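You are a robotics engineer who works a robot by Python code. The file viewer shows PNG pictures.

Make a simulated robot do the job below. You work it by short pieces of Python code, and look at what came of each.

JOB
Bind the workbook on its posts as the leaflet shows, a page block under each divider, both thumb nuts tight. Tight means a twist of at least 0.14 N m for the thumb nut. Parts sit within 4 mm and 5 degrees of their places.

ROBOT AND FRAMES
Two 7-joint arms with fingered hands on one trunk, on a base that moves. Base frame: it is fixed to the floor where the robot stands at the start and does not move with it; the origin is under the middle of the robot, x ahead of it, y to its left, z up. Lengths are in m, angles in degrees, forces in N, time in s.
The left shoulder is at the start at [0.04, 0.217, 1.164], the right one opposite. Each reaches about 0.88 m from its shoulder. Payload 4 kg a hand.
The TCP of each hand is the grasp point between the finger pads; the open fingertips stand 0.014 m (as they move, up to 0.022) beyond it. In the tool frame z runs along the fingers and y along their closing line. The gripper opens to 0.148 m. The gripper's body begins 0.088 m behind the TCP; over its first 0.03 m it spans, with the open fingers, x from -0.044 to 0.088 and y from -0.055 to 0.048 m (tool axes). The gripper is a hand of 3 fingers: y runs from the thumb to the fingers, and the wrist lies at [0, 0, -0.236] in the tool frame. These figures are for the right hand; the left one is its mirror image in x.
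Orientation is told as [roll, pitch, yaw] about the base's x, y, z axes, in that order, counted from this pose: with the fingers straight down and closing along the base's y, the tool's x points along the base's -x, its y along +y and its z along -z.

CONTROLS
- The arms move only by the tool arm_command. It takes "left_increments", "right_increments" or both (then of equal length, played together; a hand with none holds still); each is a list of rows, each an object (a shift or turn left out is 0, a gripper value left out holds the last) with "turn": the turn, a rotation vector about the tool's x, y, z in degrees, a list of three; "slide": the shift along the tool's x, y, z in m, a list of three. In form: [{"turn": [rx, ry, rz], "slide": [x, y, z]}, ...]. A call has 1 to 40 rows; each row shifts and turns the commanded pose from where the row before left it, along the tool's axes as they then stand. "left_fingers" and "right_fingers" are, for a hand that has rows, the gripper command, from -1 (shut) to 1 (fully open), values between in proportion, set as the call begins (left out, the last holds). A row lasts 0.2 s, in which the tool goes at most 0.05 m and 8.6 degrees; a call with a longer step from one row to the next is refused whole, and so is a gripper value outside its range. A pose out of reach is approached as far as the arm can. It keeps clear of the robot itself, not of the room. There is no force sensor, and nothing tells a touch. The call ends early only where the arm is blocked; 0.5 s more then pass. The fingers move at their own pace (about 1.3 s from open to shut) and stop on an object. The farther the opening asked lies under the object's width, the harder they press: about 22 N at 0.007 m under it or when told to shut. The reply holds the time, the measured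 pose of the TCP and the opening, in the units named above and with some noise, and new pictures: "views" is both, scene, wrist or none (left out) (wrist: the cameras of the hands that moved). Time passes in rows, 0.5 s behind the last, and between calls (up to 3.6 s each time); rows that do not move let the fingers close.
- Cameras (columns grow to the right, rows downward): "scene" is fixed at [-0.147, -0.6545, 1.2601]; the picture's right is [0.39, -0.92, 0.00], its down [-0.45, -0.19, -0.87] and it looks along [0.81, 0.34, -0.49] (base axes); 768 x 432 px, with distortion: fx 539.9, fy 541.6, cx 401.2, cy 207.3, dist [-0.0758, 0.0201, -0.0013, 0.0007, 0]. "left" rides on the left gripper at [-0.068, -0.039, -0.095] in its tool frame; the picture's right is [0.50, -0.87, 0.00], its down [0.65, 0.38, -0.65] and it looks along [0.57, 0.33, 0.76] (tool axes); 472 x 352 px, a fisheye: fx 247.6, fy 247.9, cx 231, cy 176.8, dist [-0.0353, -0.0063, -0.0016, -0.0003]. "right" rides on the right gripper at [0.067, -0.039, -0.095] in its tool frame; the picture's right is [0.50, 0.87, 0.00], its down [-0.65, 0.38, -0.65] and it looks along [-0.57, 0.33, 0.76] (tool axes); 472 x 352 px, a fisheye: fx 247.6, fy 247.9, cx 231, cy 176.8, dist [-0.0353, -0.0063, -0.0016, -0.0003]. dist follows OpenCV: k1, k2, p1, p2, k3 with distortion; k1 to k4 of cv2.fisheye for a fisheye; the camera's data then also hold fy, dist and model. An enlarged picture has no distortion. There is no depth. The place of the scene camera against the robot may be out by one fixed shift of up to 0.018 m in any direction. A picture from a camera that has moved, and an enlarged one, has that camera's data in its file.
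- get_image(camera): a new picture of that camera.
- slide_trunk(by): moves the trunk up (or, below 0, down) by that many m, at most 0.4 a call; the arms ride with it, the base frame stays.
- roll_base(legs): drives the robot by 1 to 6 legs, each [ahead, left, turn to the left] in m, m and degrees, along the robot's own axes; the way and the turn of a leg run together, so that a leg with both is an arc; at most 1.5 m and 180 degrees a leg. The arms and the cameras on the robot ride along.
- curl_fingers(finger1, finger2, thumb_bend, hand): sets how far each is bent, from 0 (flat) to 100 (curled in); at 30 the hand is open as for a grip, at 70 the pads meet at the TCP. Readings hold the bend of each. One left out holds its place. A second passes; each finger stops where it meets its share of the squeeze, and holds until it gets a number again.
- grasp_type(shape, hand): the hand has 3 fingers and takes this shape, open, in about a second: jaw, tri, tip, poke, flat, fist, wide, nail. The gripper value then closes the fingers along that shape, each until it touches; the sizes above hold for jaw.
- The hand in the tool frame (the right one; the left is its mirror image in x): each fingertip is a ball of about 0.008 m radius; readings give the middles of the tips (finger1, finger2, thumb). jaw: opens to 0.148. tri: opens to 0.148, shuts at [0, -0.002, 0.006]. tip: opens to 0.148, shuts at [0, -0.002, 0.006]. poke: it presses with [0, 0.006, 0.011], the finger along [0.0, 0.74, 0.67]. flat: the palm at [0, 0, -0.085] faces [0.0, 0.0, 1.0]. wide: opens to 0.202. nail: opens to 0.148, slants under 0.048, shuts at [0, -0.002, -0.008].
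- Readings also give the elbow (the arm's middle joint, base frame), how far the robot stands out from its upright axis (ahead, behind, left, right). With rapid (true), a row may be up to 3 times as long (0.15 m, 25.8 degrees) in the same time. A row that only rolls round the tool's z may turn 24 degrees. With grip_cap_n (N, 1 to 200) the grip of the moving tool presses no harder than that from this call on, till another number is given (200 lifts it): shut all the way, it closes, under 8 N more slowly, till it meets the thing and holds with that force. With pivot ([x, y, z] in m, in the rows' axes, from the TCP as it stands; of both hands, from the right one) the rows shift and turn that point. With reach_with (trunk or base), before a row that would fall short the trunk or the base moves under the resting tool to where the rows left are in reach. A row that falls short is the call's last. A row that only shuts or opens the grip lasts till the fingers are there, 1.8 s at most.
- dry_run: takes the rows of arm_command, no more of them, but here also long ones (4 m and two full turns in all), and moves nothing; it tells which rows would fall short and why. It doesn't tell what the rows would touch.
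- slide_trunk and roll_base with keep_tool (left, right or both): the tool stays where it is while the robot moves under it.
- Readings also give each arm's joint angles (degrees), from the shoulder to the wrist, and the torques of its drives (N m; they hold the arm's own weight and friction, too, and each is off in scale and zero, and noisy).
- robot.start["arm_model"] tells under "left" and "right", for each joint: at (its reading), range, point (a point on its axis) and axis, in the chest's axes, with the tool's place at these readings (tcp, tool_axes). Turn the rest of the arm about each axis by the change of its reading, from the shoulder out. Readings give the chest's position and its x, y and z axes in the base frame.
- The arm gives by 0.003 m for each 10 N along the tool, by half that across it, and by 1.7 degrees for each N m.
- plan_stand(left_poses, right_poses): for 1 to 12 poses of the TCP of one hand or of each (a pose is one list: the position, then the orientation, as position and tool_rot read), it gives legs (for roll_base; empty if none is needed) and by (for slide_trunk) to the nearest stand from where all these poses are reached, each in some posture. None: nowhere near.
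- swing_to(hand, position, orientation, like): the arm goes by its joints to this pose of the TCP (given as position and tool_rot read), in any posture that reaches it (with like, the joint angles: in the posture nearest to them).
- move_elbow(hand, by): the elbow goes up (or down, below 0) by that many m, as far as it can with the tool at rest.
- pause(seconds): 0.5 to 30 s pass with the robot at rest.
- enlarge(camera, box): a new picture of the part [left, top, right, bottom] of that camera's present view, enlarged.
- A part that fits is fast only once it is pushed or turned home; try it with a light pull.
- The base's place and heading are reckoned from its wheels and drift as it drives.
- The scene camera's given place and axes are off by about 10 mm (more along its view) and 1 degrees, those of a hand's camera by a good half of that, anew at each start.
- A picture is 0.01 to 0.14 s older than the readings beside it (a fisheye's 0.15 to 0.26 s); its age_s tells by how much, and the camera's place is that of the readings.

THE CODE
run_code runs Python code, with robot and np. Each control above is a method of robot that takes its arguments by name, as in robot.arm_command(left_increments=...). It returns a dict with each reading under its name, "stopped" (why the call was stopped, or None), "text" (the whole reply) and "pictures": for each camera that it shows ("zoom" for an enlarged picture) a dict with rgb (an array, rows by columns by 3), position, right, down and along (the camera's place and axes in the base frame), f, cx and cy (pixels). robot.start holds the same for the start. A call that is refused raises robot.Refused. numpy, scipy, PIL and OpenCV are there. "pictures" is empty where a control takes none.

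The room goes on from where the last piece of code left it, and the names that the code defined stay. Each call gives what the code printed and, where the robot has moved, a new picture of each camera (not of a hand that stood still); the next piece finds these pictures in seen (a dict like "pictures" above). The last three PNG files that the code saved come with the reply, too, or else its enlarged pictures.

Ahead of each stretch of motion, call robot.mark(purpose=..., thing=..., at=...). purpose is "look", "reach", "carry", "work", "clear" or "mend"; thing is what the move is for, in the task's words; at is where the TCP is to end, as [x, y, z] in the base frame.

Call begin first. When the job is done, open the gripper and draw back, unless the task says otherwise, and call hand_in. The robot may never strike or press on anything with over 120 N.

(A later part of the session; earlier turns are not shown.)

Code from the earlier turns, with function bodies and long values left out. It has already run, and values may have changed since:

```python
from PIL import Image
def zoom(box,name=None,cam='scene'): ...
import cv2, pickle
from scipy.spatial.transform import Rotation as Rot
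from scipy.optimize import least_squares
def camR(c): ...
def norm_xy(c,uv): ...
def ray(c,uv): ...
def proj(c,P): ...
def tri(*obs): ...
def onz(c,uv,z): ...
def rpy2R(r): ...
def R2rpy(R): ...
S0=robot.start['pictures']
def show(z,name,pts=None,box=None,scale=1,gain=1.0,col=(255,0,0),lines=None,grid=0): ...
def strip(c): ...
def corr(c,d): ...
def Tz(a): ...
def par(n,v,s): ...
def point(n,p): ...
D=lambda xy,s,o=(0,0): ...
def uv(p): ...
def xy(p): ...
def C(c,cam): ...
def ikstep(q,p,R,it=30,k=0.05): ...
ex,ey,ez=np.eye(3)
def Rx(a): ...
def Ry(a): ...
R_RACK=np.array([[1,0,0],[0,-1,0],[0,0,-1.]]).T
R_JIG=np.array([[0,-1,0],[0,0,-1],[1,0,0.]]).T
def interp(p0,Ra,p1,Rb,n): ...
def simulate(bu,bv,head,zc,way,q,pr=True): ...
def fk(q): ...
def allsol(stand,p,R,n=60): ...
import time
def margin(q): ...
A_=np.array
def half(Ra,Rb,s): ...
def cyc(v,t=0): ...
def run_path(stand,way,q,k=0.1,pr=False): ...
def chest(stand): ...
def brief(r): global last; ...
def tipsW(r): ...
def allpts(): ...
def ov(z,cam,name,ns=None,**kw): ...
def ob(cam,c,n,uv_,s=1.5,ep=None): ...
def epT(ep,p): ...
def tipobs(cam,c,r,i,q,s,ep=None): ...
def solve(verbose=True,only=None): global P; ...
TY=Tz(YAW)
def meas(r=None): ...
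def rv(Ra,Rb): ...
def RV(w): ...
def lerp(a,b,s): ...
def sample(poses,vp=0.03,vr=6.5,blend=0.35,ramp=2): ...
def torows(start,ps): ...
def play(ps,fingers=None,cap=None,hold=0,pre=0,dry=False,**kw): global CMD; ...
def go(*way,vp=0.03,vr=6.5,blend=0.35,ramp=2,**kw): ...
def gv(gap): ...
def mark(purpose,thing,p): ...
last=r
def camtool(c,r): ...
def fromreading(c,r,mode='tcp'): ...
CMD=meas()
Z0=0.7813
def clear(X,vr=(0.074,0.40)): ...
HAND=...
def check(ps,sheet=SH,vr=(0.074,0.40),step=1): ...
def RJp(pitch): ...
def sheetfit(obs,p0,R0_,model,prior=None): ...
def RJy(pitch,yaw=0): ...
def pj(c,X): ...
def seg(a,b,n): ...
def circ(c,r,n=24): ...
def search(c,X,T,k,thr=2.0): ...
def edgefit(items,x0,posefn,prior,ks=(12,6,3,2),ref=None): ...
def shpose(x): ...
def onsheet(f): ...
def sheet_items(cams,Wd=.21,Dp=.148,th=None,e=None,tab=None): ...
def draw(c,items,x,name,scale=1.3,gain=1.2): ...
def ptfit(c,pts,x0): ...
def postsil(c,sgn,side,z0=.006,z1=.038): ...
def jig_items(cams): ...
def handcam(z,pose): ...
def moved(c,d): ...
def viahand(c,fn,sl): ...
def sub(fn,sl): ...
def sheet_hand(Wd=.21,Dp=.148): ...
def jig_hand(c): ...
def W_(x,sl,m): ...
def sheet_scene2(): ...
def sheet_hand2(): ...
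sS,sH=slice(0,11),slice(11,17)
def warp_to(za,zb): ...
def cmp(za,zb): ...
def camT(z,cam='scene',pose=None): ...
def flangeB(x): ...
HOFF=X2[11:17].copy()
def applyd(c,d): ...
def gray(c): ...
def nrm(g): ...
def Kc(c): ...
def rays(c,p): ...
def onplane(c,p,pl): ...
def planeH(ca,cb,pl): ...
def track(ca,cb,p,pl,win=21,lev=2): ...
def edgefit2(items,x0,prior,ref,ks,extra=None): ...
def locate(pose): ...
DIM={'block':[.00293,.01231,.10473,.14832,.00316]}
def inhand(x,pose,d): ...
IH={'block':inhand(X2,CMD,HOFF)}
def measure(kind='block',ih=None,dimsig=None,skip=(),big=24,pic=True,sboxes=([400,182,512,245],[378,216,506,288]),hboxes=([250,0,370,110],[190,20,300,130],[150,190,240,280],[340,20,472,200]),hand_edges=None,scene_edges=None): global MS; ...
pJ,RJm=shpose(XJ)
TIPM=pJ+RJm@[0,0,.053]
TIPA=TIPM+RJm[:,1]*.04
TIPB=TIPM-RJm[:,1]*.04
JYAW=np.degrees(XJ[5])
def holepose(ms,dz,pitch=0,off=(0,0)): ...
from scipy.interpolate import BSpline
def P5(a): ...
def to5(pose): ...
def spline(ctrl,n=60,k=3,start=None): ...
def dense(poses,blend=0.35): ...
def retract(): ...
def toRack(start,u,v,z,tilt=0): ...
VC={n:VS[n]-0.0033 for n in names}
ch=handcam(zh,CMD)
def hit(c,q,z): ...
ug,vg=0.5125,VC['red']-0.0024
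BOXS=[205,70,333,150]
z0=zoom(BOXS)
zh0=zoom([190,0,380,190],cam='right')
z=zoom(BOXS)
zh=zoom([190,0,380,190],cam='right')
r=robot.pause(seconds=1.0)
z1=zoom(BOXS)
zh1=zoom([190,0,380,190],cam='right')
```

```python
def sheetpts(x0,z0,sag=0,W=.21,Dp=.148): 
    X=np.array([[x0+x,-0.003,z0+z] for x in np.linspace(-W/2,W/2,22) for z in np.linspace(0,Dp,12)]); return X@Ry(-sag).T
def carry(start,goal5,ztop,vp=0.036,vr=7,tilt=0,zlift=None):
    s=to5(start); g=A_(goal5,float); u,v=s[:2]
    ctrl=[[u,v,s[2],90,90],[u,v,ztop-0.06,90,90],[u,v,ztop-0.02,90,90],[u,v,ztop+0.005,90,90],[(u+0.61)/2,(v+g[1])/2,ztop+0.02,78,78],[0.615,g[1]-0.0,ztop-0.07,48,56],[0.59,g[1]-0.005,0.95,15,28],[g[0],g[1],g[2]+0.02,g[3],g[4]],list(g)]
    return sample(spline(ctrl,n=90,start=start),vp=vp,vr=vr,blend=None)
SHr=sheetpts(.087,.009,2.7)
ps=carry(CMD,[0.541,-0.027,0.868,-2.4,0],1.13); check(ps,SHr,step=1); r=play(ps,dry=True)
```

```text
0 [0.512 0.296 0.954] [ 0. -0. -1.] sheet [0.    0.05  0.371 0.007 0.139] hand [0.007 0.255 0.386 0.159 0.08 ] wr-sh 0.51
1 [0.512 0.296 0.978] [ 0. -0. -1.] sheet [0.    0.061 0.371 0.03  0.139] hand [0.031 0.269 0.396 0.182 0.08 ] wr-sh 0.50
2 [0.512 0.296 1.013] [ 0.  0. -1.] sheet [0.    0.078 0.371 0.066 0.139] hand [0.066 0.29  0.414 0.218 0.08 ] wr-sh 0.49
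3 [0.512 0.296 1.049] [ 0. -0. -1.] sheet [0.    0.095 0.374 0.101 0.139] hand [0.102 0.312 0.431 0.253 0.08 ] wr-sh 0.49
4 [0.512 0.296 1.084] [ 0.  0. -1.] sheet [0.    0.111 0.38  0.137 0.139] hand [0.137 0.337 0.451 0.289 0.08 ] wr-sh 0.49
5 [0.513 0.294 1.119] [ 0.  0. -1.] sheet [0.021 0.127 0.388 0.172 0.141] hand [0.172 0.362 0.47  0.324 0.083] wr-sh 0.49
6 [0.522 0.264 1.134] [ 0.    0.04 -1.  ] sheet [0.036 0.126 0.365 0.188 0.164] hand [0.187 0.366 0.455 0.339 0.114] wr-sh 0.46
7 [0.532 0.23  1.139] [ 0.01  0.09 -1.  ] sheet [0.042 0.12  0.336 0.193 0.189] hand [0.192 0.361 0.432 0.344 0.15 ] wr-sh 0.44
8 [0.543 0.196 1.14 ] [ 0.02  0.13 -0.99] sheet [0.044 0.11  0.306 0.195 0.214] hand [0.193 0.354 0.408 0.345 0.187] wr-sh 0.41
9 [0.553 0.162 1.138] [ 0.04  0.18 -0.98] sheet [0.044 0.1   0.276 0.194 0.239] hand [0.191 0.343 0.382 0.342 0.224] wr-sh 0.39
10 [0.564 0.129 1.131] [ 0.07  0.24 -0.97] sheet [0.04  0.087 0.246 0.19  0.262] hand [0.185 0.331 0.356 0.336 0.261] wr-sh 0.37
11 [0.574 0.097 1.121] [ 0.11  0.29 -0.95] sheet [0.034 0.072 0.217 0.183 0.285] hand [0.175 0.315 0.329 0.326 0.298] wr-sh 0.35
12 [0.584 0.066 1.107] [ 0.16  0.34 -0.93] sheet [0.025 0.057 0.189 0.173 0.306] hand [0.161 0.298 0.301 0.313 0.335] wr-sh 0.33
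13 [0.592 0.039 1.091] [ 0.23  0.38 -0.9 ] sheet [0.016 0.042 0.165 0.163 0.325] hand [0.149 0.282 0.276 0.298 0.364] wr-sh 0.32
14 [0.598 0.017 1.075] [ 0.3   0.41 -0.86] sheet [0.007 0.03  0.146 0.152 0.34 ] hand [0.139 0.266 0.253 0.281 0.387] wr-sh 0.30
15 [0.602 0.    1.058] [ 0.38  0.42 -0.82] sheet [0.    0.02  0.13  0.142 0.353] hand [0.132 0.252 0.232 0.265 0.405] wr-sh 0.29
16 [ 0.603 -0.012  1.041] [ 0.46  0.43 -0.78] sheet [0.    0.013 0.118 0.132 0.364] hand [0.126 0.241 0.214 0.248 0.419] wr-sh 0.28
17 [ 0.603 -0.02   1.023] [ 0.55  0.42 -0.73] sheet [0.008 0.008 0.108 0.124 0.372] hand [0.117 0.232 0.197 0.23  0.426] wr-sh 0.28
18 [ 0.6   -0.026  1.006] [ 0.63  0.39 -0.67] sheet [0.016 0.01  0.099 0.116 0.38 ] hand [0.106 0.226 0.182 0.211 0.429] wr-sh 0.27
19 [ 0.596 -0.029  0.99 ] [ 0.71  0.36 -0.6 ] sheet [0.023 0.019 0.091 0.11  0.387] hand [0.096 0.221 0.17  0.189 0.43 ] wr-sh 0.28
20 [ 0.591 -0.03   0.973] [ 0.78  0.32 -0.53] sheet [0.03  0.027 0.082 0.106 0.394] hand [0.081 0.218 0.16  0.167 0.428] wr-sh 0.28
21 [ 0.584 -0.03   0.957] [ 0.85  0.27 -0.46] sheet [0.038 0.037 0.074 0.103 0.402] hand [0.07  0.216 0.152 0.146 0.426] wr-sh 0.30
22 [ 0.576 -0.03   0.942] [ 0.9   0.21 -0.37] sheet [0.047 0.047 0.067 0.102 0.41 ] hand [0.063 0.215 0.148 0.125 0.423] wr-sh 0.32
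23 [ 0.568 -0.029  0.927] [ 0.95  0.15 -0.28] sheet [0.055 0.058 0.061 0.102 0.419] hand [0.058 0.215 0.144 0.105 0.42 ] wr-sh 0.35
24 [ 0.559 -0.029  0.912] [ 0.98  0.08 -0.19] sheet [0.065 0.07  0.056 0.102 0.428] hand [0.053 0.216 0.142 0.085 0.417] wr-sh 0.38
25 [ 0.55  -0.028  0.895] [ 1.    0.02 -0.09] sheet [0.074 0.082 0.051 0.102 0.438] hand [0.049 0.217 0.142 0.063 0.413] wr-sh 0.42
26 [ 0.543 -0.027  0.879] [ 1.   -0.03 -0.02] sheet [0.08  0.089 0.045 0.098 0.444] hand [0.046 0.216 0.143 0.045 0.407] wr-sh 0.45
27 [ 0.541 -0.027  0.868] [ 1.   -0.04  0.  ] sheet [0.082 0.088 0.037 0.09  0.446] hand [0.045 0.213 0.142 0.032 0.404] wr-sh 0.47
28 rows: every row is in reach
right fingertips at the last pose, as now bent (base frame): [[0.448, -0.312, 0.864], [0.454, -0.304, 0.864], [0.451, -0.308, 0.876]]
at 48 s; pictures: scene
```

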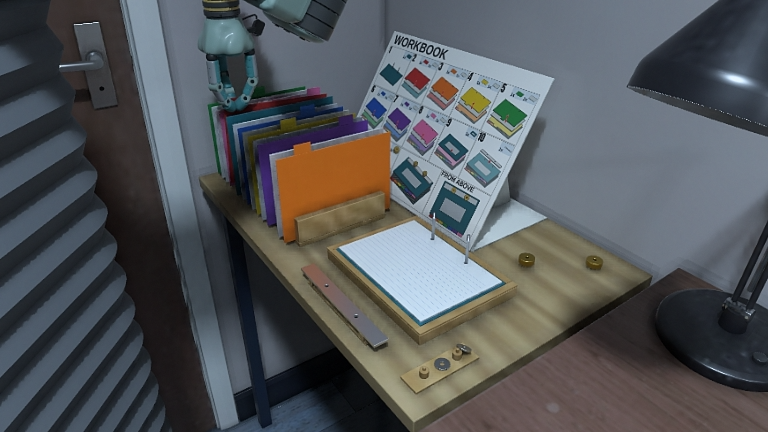

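```python
from scipy.optimize import minimize
POST=np.array([[0.686,-0.074],[0.686,-0.154]]); ZT=0.836
RACKV=[0.070,0.40]
def clear(X,vr=None):
    vr=RACKV; u,v,z=X.T
    def sdf(*d):
        d=np.c_[d]; return np.linalg.norm(np.maximum(d,0),axis=1)+np.minimum(d.max(1),0)
    dr=sdf(np.maximum(0.492-u,u-0.708),np.maximum(vr[0]-v,v-vr[1]),z-0.934)
    dl=sdf((0.8107+(z-0.902)*0.578-u)*0.866,-0.112-v,z-1.03)
    dp=np.min([np.linalg.norm(np.c_[u-a,v-b,np.maximum(0,z-ZT)],axis=1) for a,b in POST],axis=0)
    return np.array([dr.min(),dl.min(),dp.min(),(z-Z0).min(),(0.435-v).min()])
SHOULDER=uv(last['chest position'])+TY.T@np.array(last['chest axes']).T@[0.0357,-0.2162,0]
def fastP5(a):
    c=np.radians(a[3:6]); cz,sz,cx,sx,ct,st_=np.cos(c[0]),np.sin(c[0]),np.cos(c[1]),np.sin(c[1]),np.cos(c[2]),np.sin(c[2])
    return a[:3],A_([[1,0,0],[0,ct,-st_],[0,st_,ct]])@A_([[cz,-sz,0],[sz,cz,0],[0,0,1]])@R_JIG@A_([[1,0,0],[0,cx,sx],[0,-sx,cx]])
def carry(start,goal5,SHp,vp=0.036,vr=7,want=0.03,ctrl_only=False):
    s=to5(start); g=A_(list(goal5)+[0],float); u,v=s[:2]; ztop=0.934+SHp[:,2].max()+0.02
    B=BSpline(np.r_[[0]*3,np.linspace(0,1,7),[1]*3],np.eye(9),3)(np.linspace(0.2,1,34))
    edge=SHp[[i for i in range(len(SHp)) if i%12 in(0,4,8,11) and (i//12)%3==0]]
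    pts=np.vstack([edge,edge@Rx(5)])
    sc_=A_([.01,.01,.01,3,3]); m0=A_([[(u+0.6)/2,(v+g[1])/2,ztop+0.03,75,80],[0.60,g[1]-0.02,ztop-0.05,40,60],[0.59,g[1]-0.01,0.95,10,30]])
    def ctrl(x):
        m_=m0+x.reshape(3,5)*sc_
        return np.vstack([[u,v,s[2],90,90,0],[u,v,max(s[2]+.01,ztop-0.06),90,90,0],[u,v,ztop-0.02,90,90,0],[u,v,ztop+0.005,90,90,0],np.c_[m_,np.zeros(3)],[g[0],g[1],g[2]+0.025,g[3],g[4],0],g])
    def res(x):
        Q=B@ctrl(x); out=[]
        for a in Q:
            p,R=fastP5(a); c=clear(p+pts@R.T)
            w0=want if a[2]<ztop-0.03 or abs(a[1]-v)>0.02 else 0.0
            out+=[max(0,w0-c[0])*300 if abs(a[1]-v)>0.004 else 0,max(0,want-c[1])*300,max(0,0.02-c[2])*300,max(0,0.295-np.linalg.norm(p-0.236*R[:,2]-SHOULDER))*200]
        dq=np.diff(Q[:,:5],axis=0)/[.036,.036,.036,7,7]
        return np.r_[out,0.8*dq.ravel(),2.0*np.diff(dq,axis=0).ravel()]
    sol=least_squares(res,np.zeros(15),max_nfev=25); c=ctrl(sol.x)
    return sample(spline(c,n=90,start=start),vp=vp,vr=vr,blend=None)
def summary(ps,SHp,skip=6):
    cs=A_([clear(p+SHp@R.T) for p,R in ps[skip:]]) if SHp is not None else np.zeros((1,5)); ch_=A_([clear(p+HAND@R.T) for p,R in ps]); w=[np.linalg.norm(p-0.236*R[:,2]-SHOULDER) for p,R in ps]
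    print('n',len(ps),'sheet min',np.round(cs.min(0),3),'hand min',np.round(ch_.min(0),3),'wr-sh %.3f'%min(w))
t0=time.time(); ps=carry(CMD,[0.541,-0.027,0.868,-2.4,0],SHr); print(time.time()-t0); check(ps,SHr,step=2); summary(ps,SHr); r=play(ps,dry=True)
```

```text
1.8369717597961426
0 [0.512 0.296 0.954] [ 0. -0. -1.] sheet [-0.101  0.041  0.373  0.007  0.136] hand [0.006 0.252 0.387 0.159 0.077] wr-sh 0.51
2 [0.512 0.296 1.013] [ 0.  0. -1.] sheet [-0.083  0.071  0.373  0.066  0.136] hand [0.065 0.287 0.415 0.218 0.077] wr-sh 0.49
4 [0.512 0.296 1.084] [ 0.  0. -1.] sheet [-0.015  0.107  0.382  0.137  0.136] hand [0.136 0.335 0.452 0.289 0.077] wr-sh 0.49
6 [0.521 0.256 1.134] [ 0.01  0.05 -1.  ] sheet [0.034 0.125 0.351 0.187 0.165] hand [0.186 0.366 0.45  0.339 0.12 ] wr-sh 0.46
8 [0.535 0.189 1.155] [ 0.04  0.14 -0.99] sheet [0.058 0.123 0.29  0.21  0.215] hand [0.207 0.373 0.417 0.36  0.192] wr-sh 0.40
10 [0.551 0.121 1.161] [ 0.09  0.21 -0.97] sheet [0.068 0.113 0.234 0.219 0.268] hand [0.213 0.366 0.382 0.366 0.268] wr-sh 0.35
12 [0.569 0.054 1.145] [ 0.17  0.27 -0.95] sheet [0.06  0.091 0.184 0.207 0.323] hand [0.198 0.338 0.339 0.35  0.339] wr-sh 0.32
14 [ 0.588 -0.004  1.108] [ 0.26  0.31 -0.91] sheet [0.033 0.059 0.138 0.176 0.372] hand [0.175 0.294 0.286 0.314 0.399] wr-sh 0.30
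16 [ 0.603 -0.052  1.058] [ 0.37  0.35 -0.86] sheet [0.047 0.028 0.093 0.135 0.412] hand [0.162 0.248 0.225 0.264 0.45 ] wr-sh 0.30
18 [ 0.608 -0.081  1.005] [ 0.54  0.36 -0.76] sheet [0.073 0.031 0.062 0.099 0.438] hand [0.154 0.215 0.173 0.213 0.48 ] wr-sh 0.29
20 [ 0.602 -0.086  0.967] [ 0.71  0.33 -0.62] sheet [0.08  0.028 0.055 0.085 0.445] hand [0.134 0.201 0.144 0.169 0.482] wr-sh 0.30
22 [ 0.588 -0.076  0.94 ] [ 0.85  0.26 -0.46] sheet [0.081 0.034 0.052 0.085 0.446] hand [0.108 0.198 0.13  0.129 0.469] wr-sh 0.32
24 [ 0.57  -0.059  0.918] [ 0.95  0.15 -0.28] sheet [0.08  0.051 0.051 0.093 0.445] hand [0.082 0.203 0.13  0.095 0.447] wr-sh 0.36
26 [ 0.55  -0.037  0.893] [ 1.    0.02 -0.08] sheet [0.079 0.076 0.049 0.101 0.444] hand [0.054 0.209 0.139 0.061 0.419] wr-sh 0.42
28 [ 0.541 -0.027  0.868] [ 1.   -0.04 -0.  ] sheet [0.078 0.082 0.035 0.09  0.443] hand [0.041 0.204 0.143 0.032 0.401] wr-sh 0.47
n 29 sheet min [0.031 0.028 0.035 0.084 0.165] hand min [0.006 0.198 0.129 0.032 0.077] wr-sh 0.295
29 rows: every row is in reach
right fingertips at the last pose, as now bent (base frame): [[0.448, -0.312, 0.864], [0.454, -0.304, 0.864], [0.451, -0.308, 0.876]]
at 48 s; pictures: scene
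```

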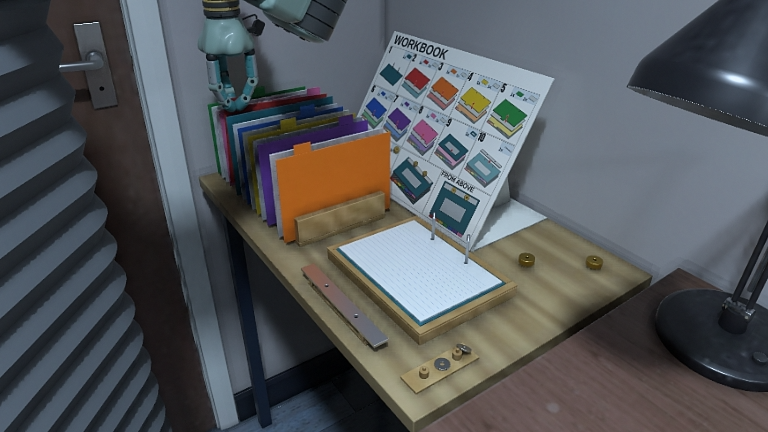

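```python
mark('carry','red divider',[0.543,-0.027,0.82])
r=play(ps,hold=2); print(r['right_fingertips'])
z=zoom([320,170,530,330]); show(z,'a.png',gain=1.3,scale=1.3,grid=50)
```

```text
t 54.4 stopped None uvz [ 0.5398 -0.0281  0.8688] z-axis [ 0.999 -0.038 -0.   ] x-axis [-0.038 -0.999  0.002] gap 0.0001 
  q [4.8, 41.0, -76.0, 100.0, 17.3, -164.6, 17.4] tau [3.15, 7.33, 2.23, 2.79, -0.64, -0.72, -0.06] chest [0.0413, -0.0104, 1.3204]
  rows 31 meas-cmd mm [-1.2 -1.1  0.8] deg [-0.1  0.   0.2]
[[0.0052, 0.004, 0.0049], [-0.0051, 0.0032, 0.004], [0.0, -0.0077, 0.0047]]
at 54 s; pictures: scene, right, a.png
```

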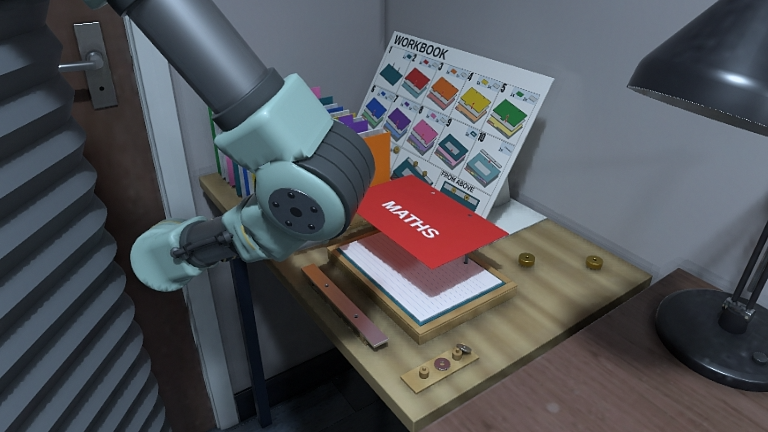

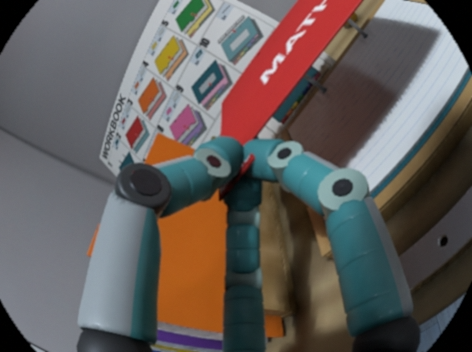

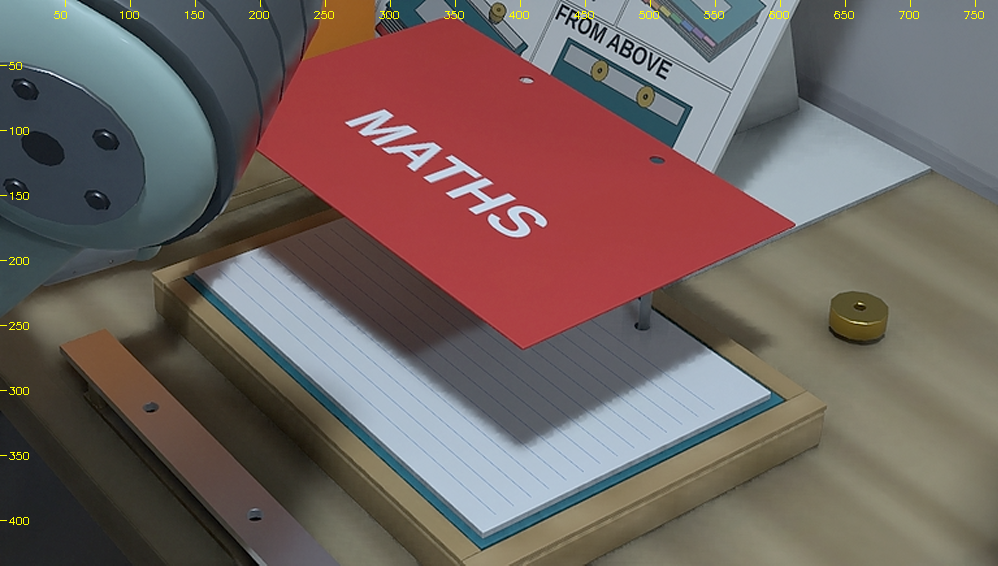

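```python
from matplotlib.path import Path as MPath
```

```text
Traceback (most recent call last):
  File "code63", line 2, in <module>
    from matplotlib.path import Path as MPath
ModuleNotFoundError: No module named 'matplotlib'
at 54 s; pictures: none, as the robot has not moved
```

```python
FM=np.zeros((352,472),np.uint8)
cv2.fillPoly(FM,[A_([(60,352),(70,200),(105,155),(165,146),(212,128),(300,130),(378,158),(425,352)],np.int32)],1)
cv2.fillPoly(FM,[A_([(166,218),(220,198),(220,352),(163,352)],np.int32)],0)
FISH=strip(S0['right']); FISH.update(position=np.zeros(3),right=ex,down=ey,along=ez)
def unmasked(c,X):
    q=proj(FISH,(X-c['o'])@c['R']); i=np.clip(np.round(q).astype(int),0,[471,351]); return FM[i[:,1],i[:,0]]==0
_search=search
def search(c,X,T,k,thr=2.0):
    q,n,ok=_search(c,X,T,k,thr)
    if 'o0' in c and c.get('mask',True): ok=ok&unmasked(c,X)
    return q,n,ok
TAB=dict(red=.09,orange=.06,yellow=.03,green=0,blue=-.03,purple=-.06,pink=-.09)
def nearseg(x,a,b,n,tab,m):
    t=np.linspace(a,b,n)
    if tab is not None: t=t[np.abs(t-tab)>m]
    return np.c_[np.full(len(t),x[7]-x[9]),t,np.full(len(t),-x[6])],np.tile([0,1.,0],(len(t),1))
def edges(tab):
    se=sheet_scene2(); se['near']=lambda x:nearseg(x,-.10,-.015,44,tab,.021)
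    he=dict(far=lambda x:seg([x[7],-x[8]+.004,0],[x[7],x[8]-.004,0],90),
      right=lambda x:seg([x[7]-.004,-x[8],0],[x[7]-x[9]+.004,-x[8],0],50),
      left=lambda x:seg([x[7]-.004,x[8],0],[x[7]-x[9]+.003,x[8],0],60),
      near=lambda x:nearseg(x,-.102,.102,130,tab,.024))
    return dict(scene_edges=se,hand_edges=he)
DIM['div']=[.0012,.01231,.10473,.14832,.00316]
cz=camT(z)
x6,e=ptfit(cz,[([0,.04,0],D((527,79),1.3)),([0,-.04,0],D((657,160),1.3)),([.012,-.105,0],D((795,225),1.3)),([-.136,-.105,0],D((523,346),1.3))],[.685,-.11,.86,0,0,0]); print(x6[:3],np.degrees(x6[3:]),e)
ms=measure('div',ih=inhand(x6,CMD,HOFF),dimsig=[.0005,.0002,.0001,.0003,.0001],sboxes=([392,170,520,242],[378,212,506,284]),hboxes=([280,-0,400,110],[200,20,320,140],[150,190,240,280],[340,0,472,180]),**edges(TAB['red']))
```

```text
[ 0.696  -0.0978  0.8576] [3.6443 2.8632 4.0792] [ 0.0379  0.0155 -0.0793 -0.0365  0.0351  0.0189  0.0059  0.0018]
sheet [ 0.6926 -0.101   0.8601] rpy [3.34 2.69 4.08] sd [0.1  0.1  0.07] dims [  1.01  12.36 104.69 147.63   3.09]
hole-post mm A [ 1.64  8.16 30.44] B [ 6.82  8.48 25.97] | cam [ 1.1  2.2 -1.1] [ 0.02 -0.06  0.26] leaf (83, 0.05)
69:0.05 12:0.06 12:0.35 29:0.23 34:0.20 17:0.19 42:0.47 38:0.06 36:0.13 29:0.21 38:0.13 30:0.52 22:0.28 23:0.13 72:0.18 21:0.49 44:0.19
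at 54 s; pictures: a.png, b.png
```

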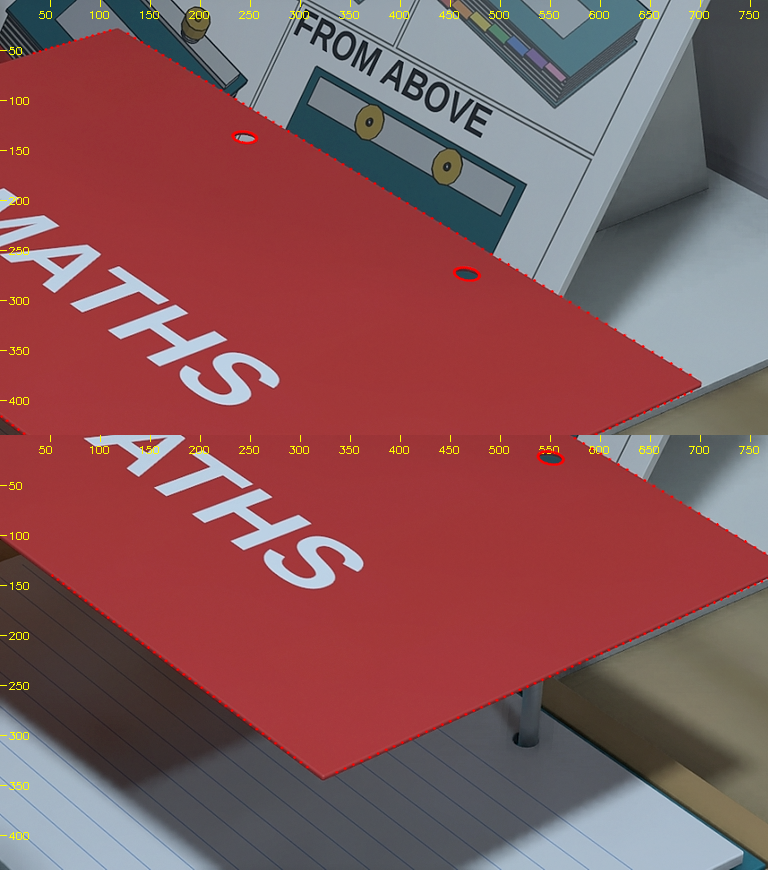

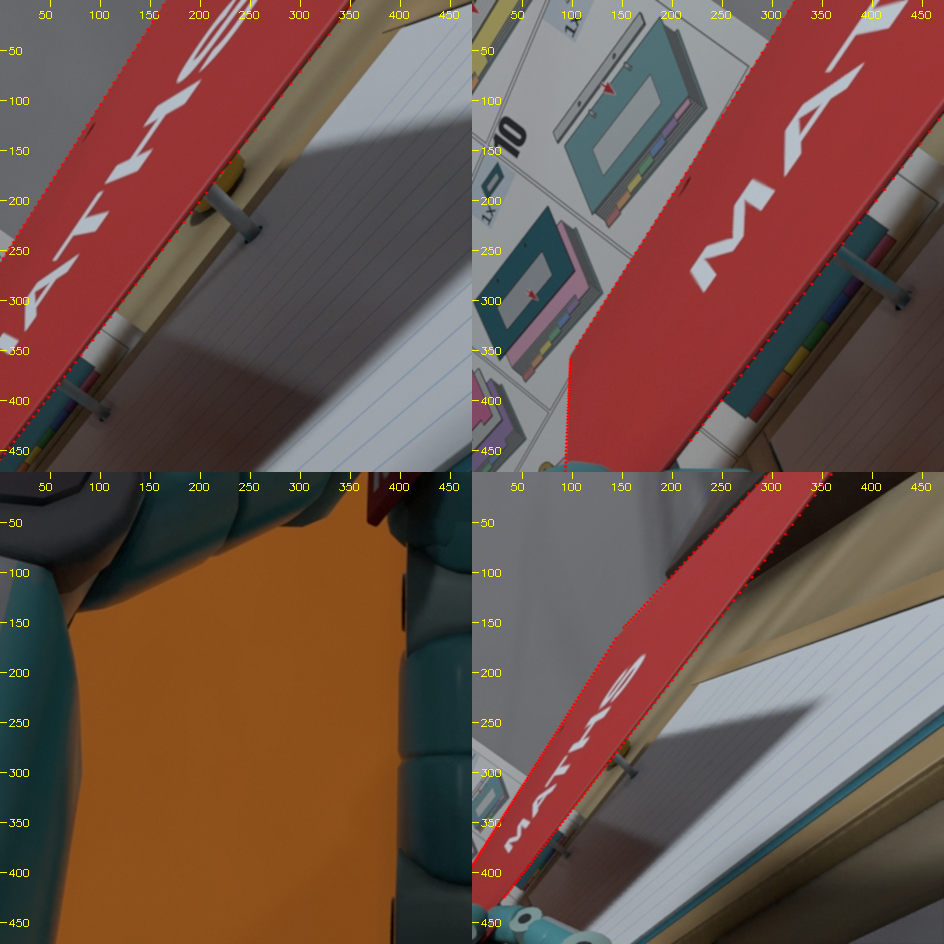

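```python
def draw(c,items,x,name,scale=1.3,gain=1.2):
    pts=np.vstack([pj(c,fn(x)[0]) for cc,fn,s in items if cc is c])
    im=show(c['rgb'],None,scale=scale,gain=gain,grid=50)
    for p in pts:
        if np.abs(p).max()<1e4: cv2.circle(im,(int(((p[0]+.5)*scale-.5)*8),int(((p[1]+.5)*scale-.5)*8)),6,(0,255,0) if OVC else (255,0,0),-1,cv2.LINE_AA,3)
    if name: Image.fromarray(im).save(name)
    return im
OVC=1
def holepose(ms,dz,pitch=0,off=(0,0),roll=None):
    p0,R0_=ms['pose']; y=ms['R'][:,1]; dyaw=JYAW-np.degrees(np.arctan2(-y[0],y[1])); rl=np.degrees(np.arcsin(y[2]))
    Rd=Ry(pitch)@Rx(0 if roll is None else roll-rl)@Tz(dyaw); tgt=TIPM+RJm@[0,0,dz]+[off[0],off[1],0]; h=ms['x'][11:14]
    return tgt+Rd@(p0+h-ms['mid'])-h,Rd@R0_
DIM['div']=list(ms['x'][6:11])
tp=holepose(ms,0.006,roll=0.5,pitch=1); print(tp[0]-CMD[0]); ps=sample([CMD,tp],0.008,1.5); r=play(ps,dry=True)
if 'every row is in reach' in r['text']:
    r=play(ps,hold=2)
    HB=([280,-0,400,110],[200,20,320,140],[160,60,260,160],[340,0,472,180])
    ms=measure('div',ih=ms['ih'],big=16,hboxes=HB,**edges(TAB['red']))
```

```text
[ 0.0011  0.0015 -0.0239]
6 rows: every row is in reach
right fingertips at the last pose, as now bent (base frame): [[0.449, -0.312, 0.841], [0.456, -0.304, 0.841], [0.453, -0.308, 0.852]]
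t 57.4 stopped None uvz [ 0.5408 -0.0281  0.8441] z-axis [ 0.994 -0.107 -0.016] x-axis [-0.106 -0.993  0.051] gap 0.0001 
  q [-17.8, 22.1, -31.3, 93.9, -47.0, -106.5, -36.3] tau [-0.65, 4.95, 1.76, 3.41, -1.01, -0.5, -0.09] chest [0.0406, -0.0099, 1.3187]
  rows 8 meas-cmd mm [-1.3 -2.6  0. ] deg [ 0.05  0.2  -0.03]
sheet [ 0.6889 -0.1101  0.8361] rpy [1.21 4.11 0.6 ] sd [0.09 0.09 0.07] dims [  1.02  12.85 104.04 149.01   2.69]
hole-post mm A [ 0.28 -0.82  4.93] B [ 0.73 -0.8   3.43] | cam [ 1.8  1.4 -2.6] [ 0.3  -0.1   0.21] leaf (86, 0.05)
62:0.07 13:0.08 28:0.11 30:0.57 37:0.06 47:0.11 30:0.48 33:0.57 33:0.10 40:0.29 34:0.10 27:0.25 29:0.16 13:0.53 18:0.45 67:0.19 23:0.26 67:0.36
at 57 s; pictures: scene, right, a.png, b.png
```

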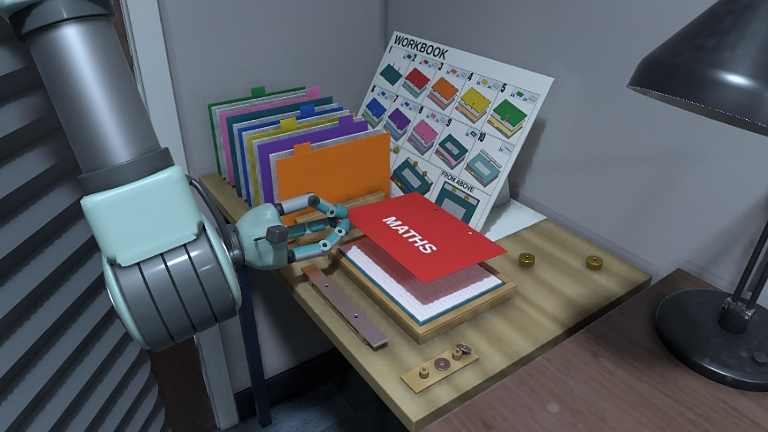

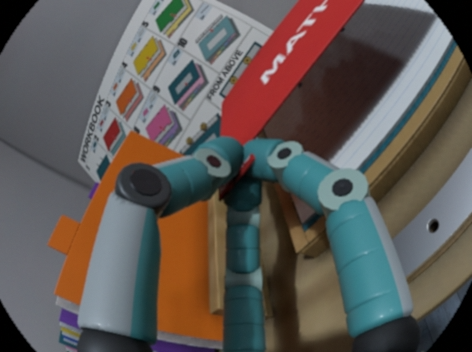

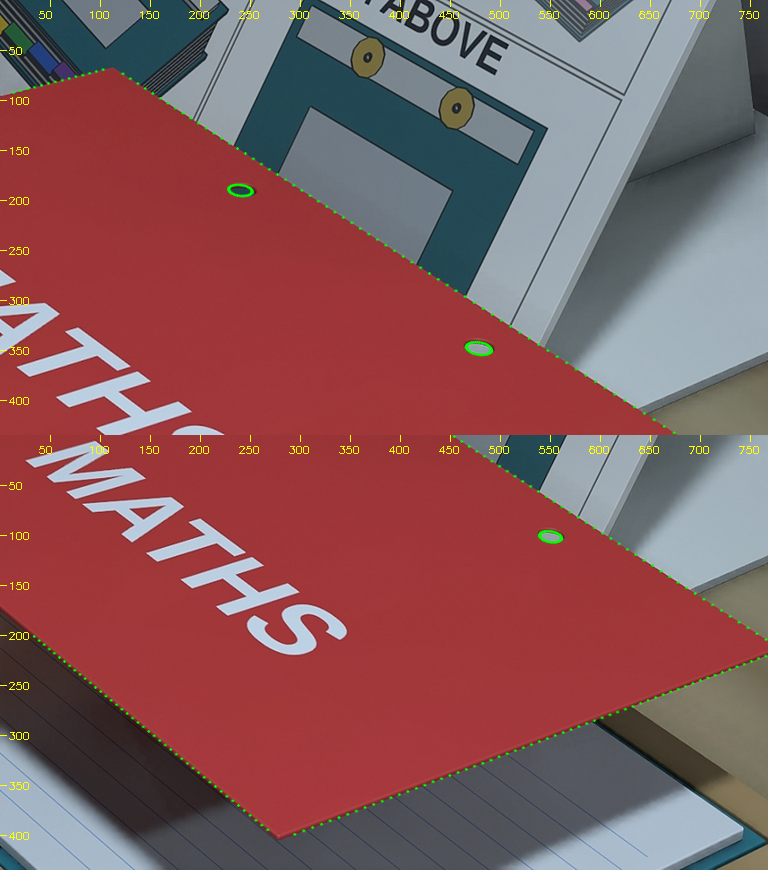

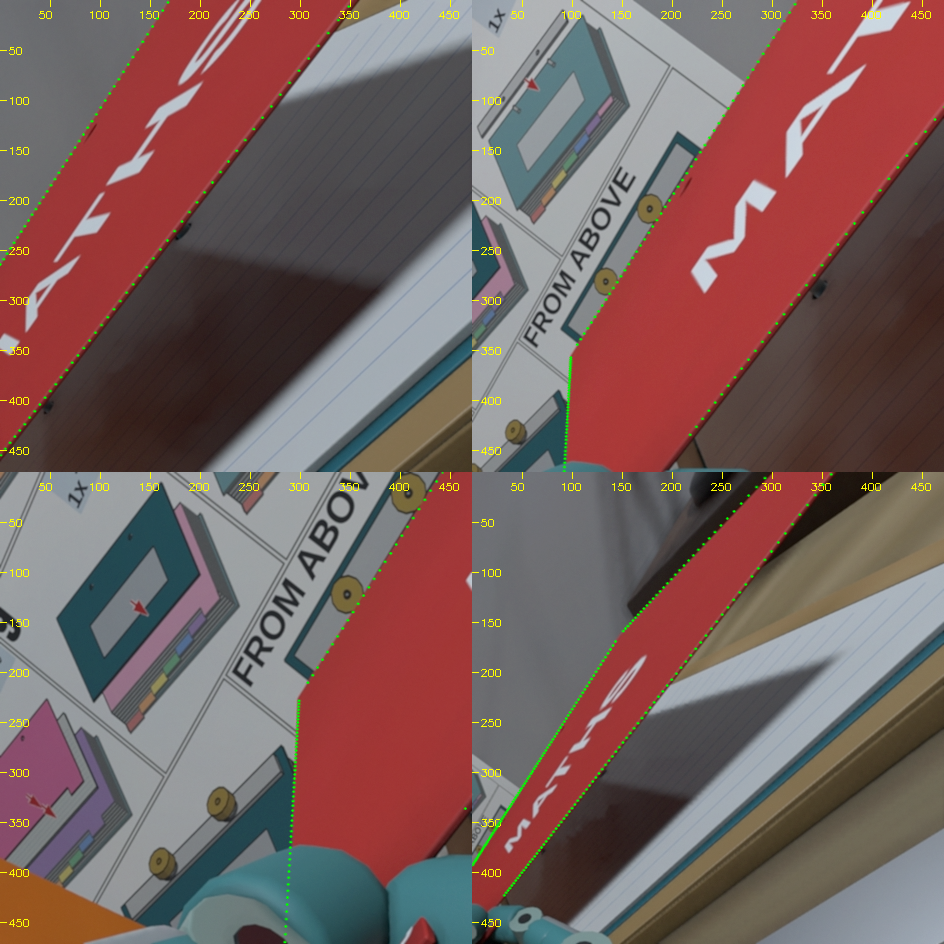

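```python
def edgefit2(items,x0,prior,ref,ks,extra=None):
    x=A_(x0,float); free=prior>5e-5
    def full(y): z=x.copy(); z[free]=y; return z
    for k in ks:
        act=[i for i in items if k<=i[3]]
        M=[search(c,*fn(x),max(2,int(k*min(1,c.get('ks',1))))) for c,fn,s,_ in act]
        use=[(a,m_) for a,m_ in zip(act,M) if m_[2].sum()>0]
        def res(y):
            z=full(y)
            return np.concatenate([(((pj(c,fn(z)[0])-q)*n).sum(1)/s)[ok] for (c,fn,s,_),(q,n,ok) in use]+[((z-ref)/prior)[free]]+([extra(z)] if extra else []))
        sol=least_squares(res,x[free],x_scale=np.minimum(prior,.01)[free],loss='cauchy',f_scale=max(1.5,k/2),max_nfev=30); x=full(sol.x)
    st=[]
    for (c,fn,s,_),(q,n,ok) in zip(act,M):
        e=((pj(c,fn(x)[0])-q)*n).sum(1)[ok]
        if len(e)>3: st.append('%s%d:%.2f'%(getattr(fn,'nm',''),len(e),np.median(np.abs(e))))
    return x,np.sqrt(np.diag(np.linalg.inv(sol.jac.T@sol.jac))),st
def named(fn,nm): fn.nm=nm; return fn
HB0=([250,0,370,110],[190,20,300,130],[150,190,240,280],[340,20,472,200])
def measure(kind='block',ih=None,tab=None,dimsig=None,skip=(),big=24,pic=True,sboxes=([396,180,516,248],[378,216,506,288]),hboxes=HB0):
    global MS
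    d,lf,ls=locate(CMD); E=edges(tab)
    Sc=[camT(zoom(b)) for b in sboxes]; Hc=[handcam(zoom(b,cam='right'),CMD) for b in hboxes]
    for c in Hc: c['ks']=c['f']/1000
    t,Rr=ih or IH[kind]; Rh=RV(d[3:])@CMD[1]
    x0=np.r_[CMD[0]+d[:3]+Rh@t,Rot.from_matrix(Rh@Rr).as_euler('xyz'),DIM[kind],d]; ref=x0.copy(); ref[11:]=HOFF
    pr=np.r_[[.01]*3,[.1]*3,dimsig if dimsig is not None else [2e-5]*5,[.003]*3,[.005]*3]
    items=[(c,named(sub(onsheet(f),sS),k),1.5 if k in('near','right') else 0.3,6 if k[0]=='h' else 99) for c in Sc for k,f in E['scene_edges'].items() if k!='rightT' and k not in skip]
    items+=[(c,named(viahand(c,sub(onsheet(f),sS),sH),'H'+k),3.0 if k=='near' else 0.5,99) for c in Hc for k,f in E['hand_edges'].items() if 'H'+k not in skip]
    x,sd,st=edgefit2(items,x0,pr,ref,[k for k in(24,16,10,6,4,3,2) if k<=big],lambda x:lf(x[sH]))
    p,R=shpose(x); mid=p-R[:,2]*x[6]/2
    eA=mid+R[:,1]*.04; eB=mid-R[:,1]*.04
    print('sheet',np.round(p,4),'rpy',np.round(np.degrees(x[3:6]),2),'sd',np.round(sd[:3]*1000,2),'dims',np.round(x[6:11]*1000,2))
    print('hole-post mm A',np.round(1000*(eA-TIPA),2),'B',np.round(1000*(eB-TIPB),2),'| cam',np.round(1000*x[11:14],1),np.round(np.degrees(x[14:]),2),'leaf',ls); print(' '.join(st))
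    MS=dict(x=x,mid=mid,R=R,ih=inhand(x,CMD,x[11:]),Sc=Sc,Hc=Hc,items=items,pose=CMD,eA=eA-TIPA,eB=eB-TIPB)
    if pic:
        it3=[i[:3] for i in items]
        a=np.vstack([draw(c,it3,x,None,scale=1) for c in Sc]); ims=[draw(c,it3,x,None,scale=435/472) for c in Hc]; b=np.vstack([np.hstack(ims[:2]),np.hstack(ims[2:4])])
        Image.fromarray(np.hstack([a,b])).save('a.png')
    return MS
DIM['div']=[.001,.0122,.1048,.148,.0031]
ms=measure('div',ih=ms['ih'],tab=TAB['red'],big=10,hboxes=HB)
```

```text
sheet [ 0.6903 -0.109   0.8352] rpy [1.02 3.59 0.38] sd [0.1  0.11 0.08] dims [  1.   12.2 104.8 148.    3.1]
hole-post mm A [1.86 0.28 3.96] B [2.02 0.3  2.72] | cam [ 1.4  3.4 -4.3] [ 0.21 -0.37 -0.1 ] leaf (86, 0.05)
far67:0.06 left8:0.25 hA31:0.17 hB24:0.39 far37:0.09 right25:0.75 near26:0.24 hB28:0.24 Hfar38:0.05 Hnear34:0.47 Hfar34:0.21 Hleft24:0.12 Hnear17:1.18 Hfar10:1.23 Hleft25:0.20 Hfar47:0.33 Hright26:0.34 Hnear59:0.19
at 57 s; pictures: a.png
```

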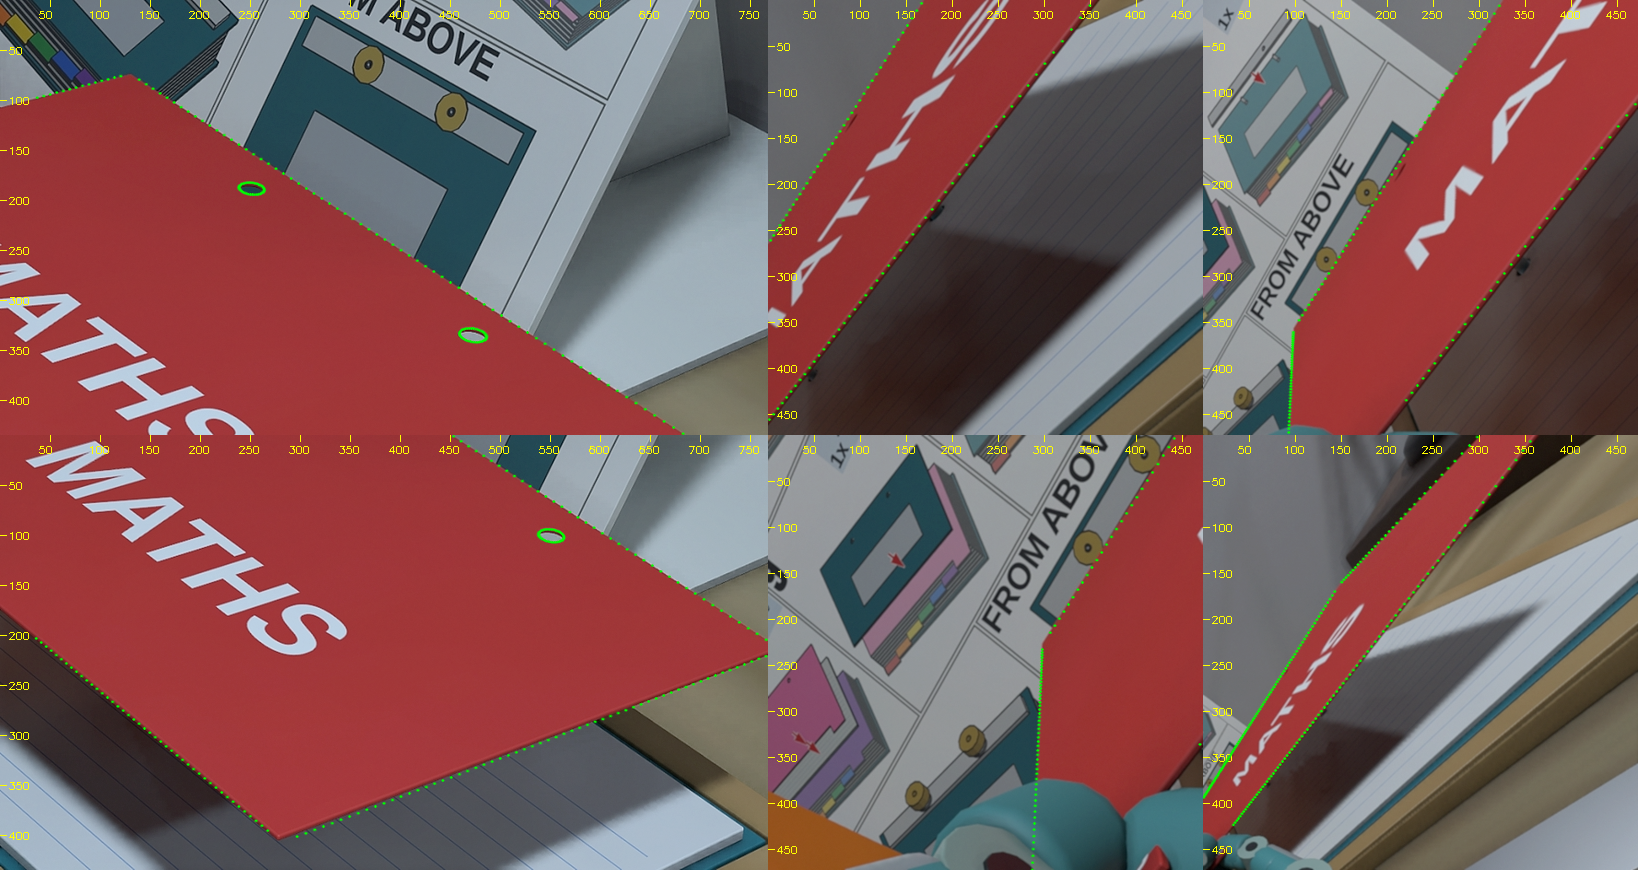

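```python
r=robot.pause(seconds=0.5); brief(r)
d,lf,ls=locate(CMD); print(d[:3]*1000,np.degrees(d[3:]),ls)
ms=measure('div',ih=ms['ih'],tab=TAB['red'],big=10,hboxes=HB,pic=False)
```

```text
t 57.9 stopped None uvz [ 0.5406 -0.0281  0.8441] z-axis [ 0.994 -0.109 -0.016] x-axis [-0.108 -0.993  0.049] gap 0.0001 
  q [-17.8, 22.1, -31.3, 94.0, -47.1, -106.4, -36.3] tau [0.14, 4.56, 1.47, 3.84, -0.87, -0.6, -0.1] chest [0.0406, -0.0099, 1.3187]
[ 1.1527  3.5312 -2.4177] [ 0.027   0.0102 -0.1479] (86, 0.05)
sheet [ 0.6895 -0.1097  0.8357] rpy [0.94 3.79 0.27] sd [0.09 0.1  0.07] dims [  1.   12.2 104.8 148.    3.1]
hole-post mm A [ 1.13 -0.47  4.39] B [ 1.14 -0.46  3.27] | cam [ 1.1  3.6 -2.6] [-0.   -0.02 -0.16] leaf (86, 0.05)
far66:0.05 left13:0.04 hA35:0.18 hB27:0.20 far35:0.11 right44:0.24 near21:0.36 hB31:0.29 Hfar35:0.10 Hnear10:1.17 Hfar38:0.19 Hleft24:0.30 Hfar15:0.55 Hleft24:0.17 Hfar56:0.34 Hright32:0.08 Hnear69:0.40
at 58 s; pictures: scene, 216_zoom.png, 217_zoom.png, 218_zoom.png
```

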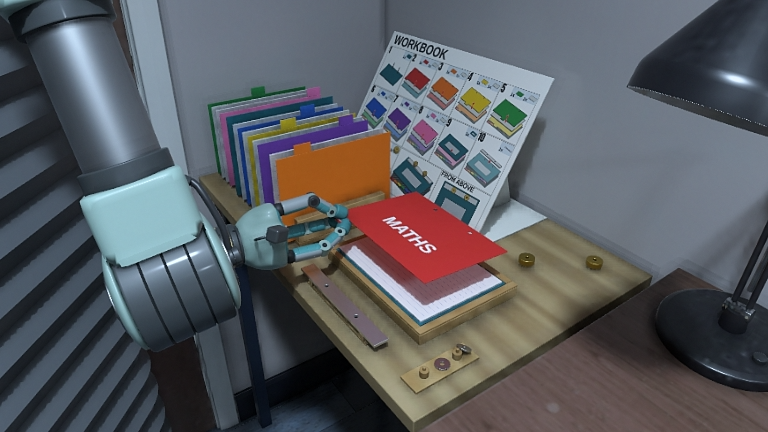

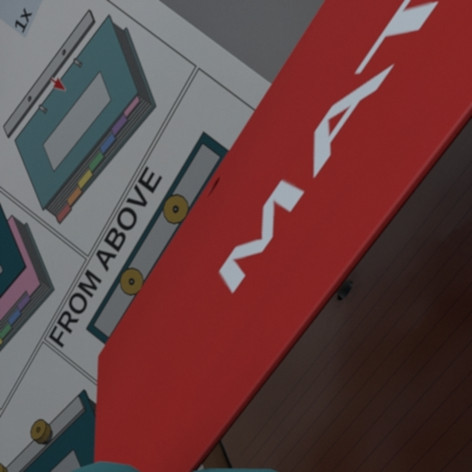

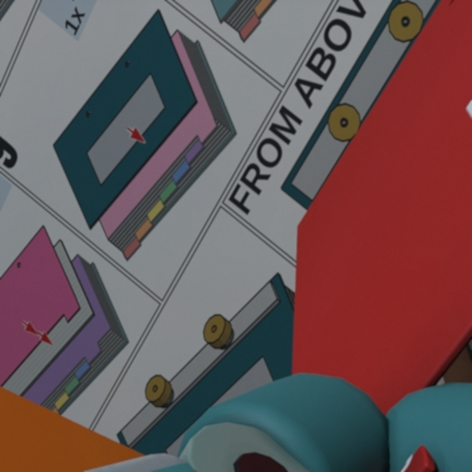

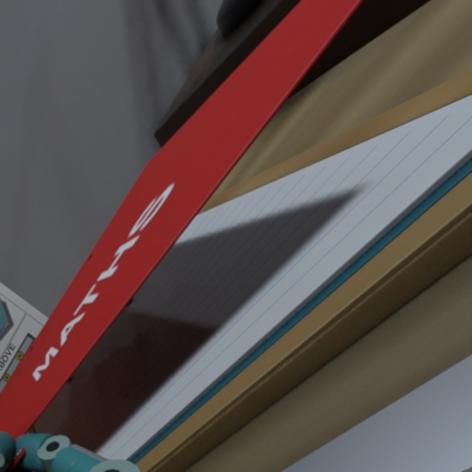

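```python
ms0=ms
r=go(holepose(ms0,0.0025),holepose(ms0,-0.008),vp=0.003,blend=0.2,hold=1,ramp=1)
def postpic(name='a.png'):
    z=zoom([415,195,495,250]); show(z,name,gain=1.2,scale=1); return z
postpic();
```

```text
t 59.4 stopped None uvz [ 0.5409 -0.0271  0.8389] z-axis [ 0.994 -0.109 -0.017] x-axis [-0.108 -0.993  0.049] gap 0.0001 
  q [-18.3, 20.1, -28.8, 91.7, -50.7, -102.8, -36.8] tau [0.67, 4.08, 1.17, 3.46, -0.85, -0.46, -0.11] chest [0.0406, -0.01, 1.3197]
  rows 7 meas-cmd mm [-0.1 -2.1  6.7] deg [ 0.16  0.29 -0.12]
at 59 s; pictures: scene, right, a.png
```

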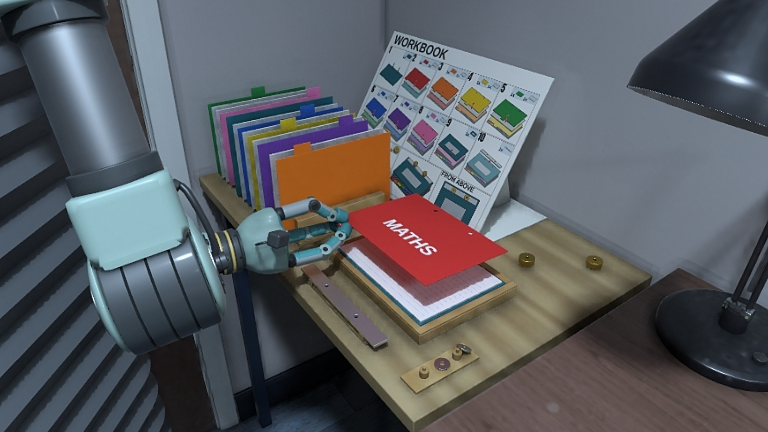

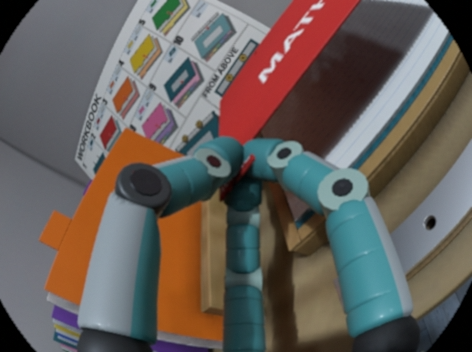

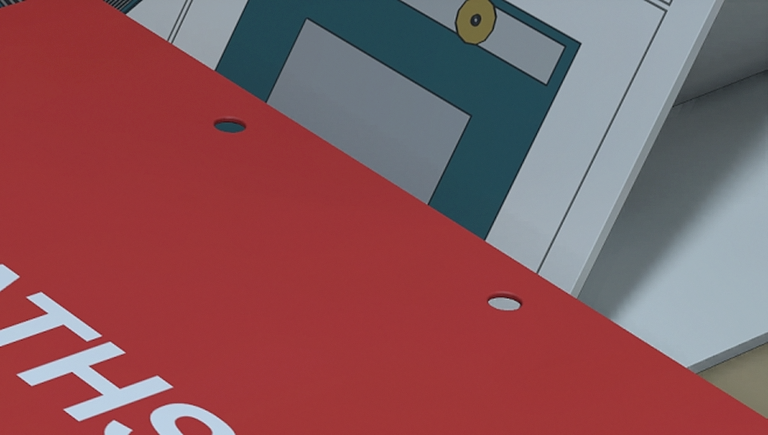

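```python
print(r['text'])
r=robot.pause(seconds=0.5); brief(r); print(meas()[0]-CMD[0])
ms=measure('div',ih=ms0['ih'],tab=TAB['red'],big=24,hboxes=HB)
z=zoom([60,130,380,380]); show(z,'b.png',gain=1.6,scale=1.3)
```

```text
t: 59.4
left_position: [0.2729, 0.1982, 1.2545]
left_tool_rot: [0.1, 0.1, 16.9]
left_finger_gap: 0.1477
left_shape: jaw
left_bend: [30.0, 30.0, 30.0]
left_fingertips: [[-0.0706, 0.0407, 0.0061], [0.0707, 0.0412, 0.0055], [0.0001, -0.0824, 0.0059]]
left_joint angles: [165.1, 19.2, -140.7, 135.6, 162.8, -57.7, 164.7]
left_joint torques: [7.95, -1.18, 3.41, -3.82, 0.08, -0.04, 0.0]
left_elbow: [0.0888, 0.3405, 1.6525]
right_position: [0.447, -0.3057, 0.8389]
right_tool_rot: [-89.0, 2.8, 52.3]
right_finger_gap: 0.0001
right_shape: jaw
right_bend: [71.0, 71.0, 69.0]
right_fingertips: [[0.0052, 0.004, 0.0049], [-0.0051, 0.0032, 0.004], [0.0, -0.0077, 0.0047]]
right_joint angles: [-18.3, 20.1, -28.8, 91.7, -50.7, -102.8, -36.8]
right_joint torques: [0.67, 4.08, 1.17, 3.46, -0.85, -0.46, -0.11]
right_elbow: [0.0884, -0.3367, 0.9803]
right joints allow a turn about the tool's z of: [40.0, -50.0]
trunk travel left (down, up): [-0.491, 0.015]
robot x, y, heading: [0.0394, -0.0115, 17.3]
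stands out: [0.38, 0.276, 0.392, 0.421]
chest position: [0.0406, -0.01, 1.3197]
chest axes: [[0.9561, 0.293, -0.0019], [-0.293, 0.9561, 0.0003], [0.0019, 0.0003, 1.0]]
t 59.9 stopped None uvz [ 0.5409 -0.027   0.8389] z-axis [ 0.994 -0.109 -0.017] x-axis [-0.108 -0.993  0.049] gap 0.0001 
  q [-18.3, 20.1, -28.8, 91.7, -50.7, -102.8, -36.8] tau [0.45, 4.05, 1.56, 3.94, -0.78, -0.48, -0.18] chest [0.0406, -0.01, 1.3197]
[-0.0001 -0.002   0.0067]
sheet [ 0.6909 -0.1091  0.8335] rpy [0.18 2.21 0.43] sd [0.08 0.09 0.07] dims [  1.   12.2 104.8 148.    3.1]
hole-post mm A [2.33 0.15 1.58] B [2.65 0.15 1.52] | cam [2.8 3.2 2.1] [-0.02 -0.03 -0.12] leaf (83, 0.05)
far65:0.04 left14:0.08 hA29:0.18 hB29:0.23 far36:0.12 right47:0.17 near29:0.44 hB27:0.18 Hfar22:0.09 Hnear4:1.14 Hfar45:0.12 Hleft24:0.18 Hfar23:0.48 Hleft29:0.06 Hfar57:0.46 Hright30:0.06 Hnear72:0.35
at 60 s; pictures: scene, a.png, b.png
```

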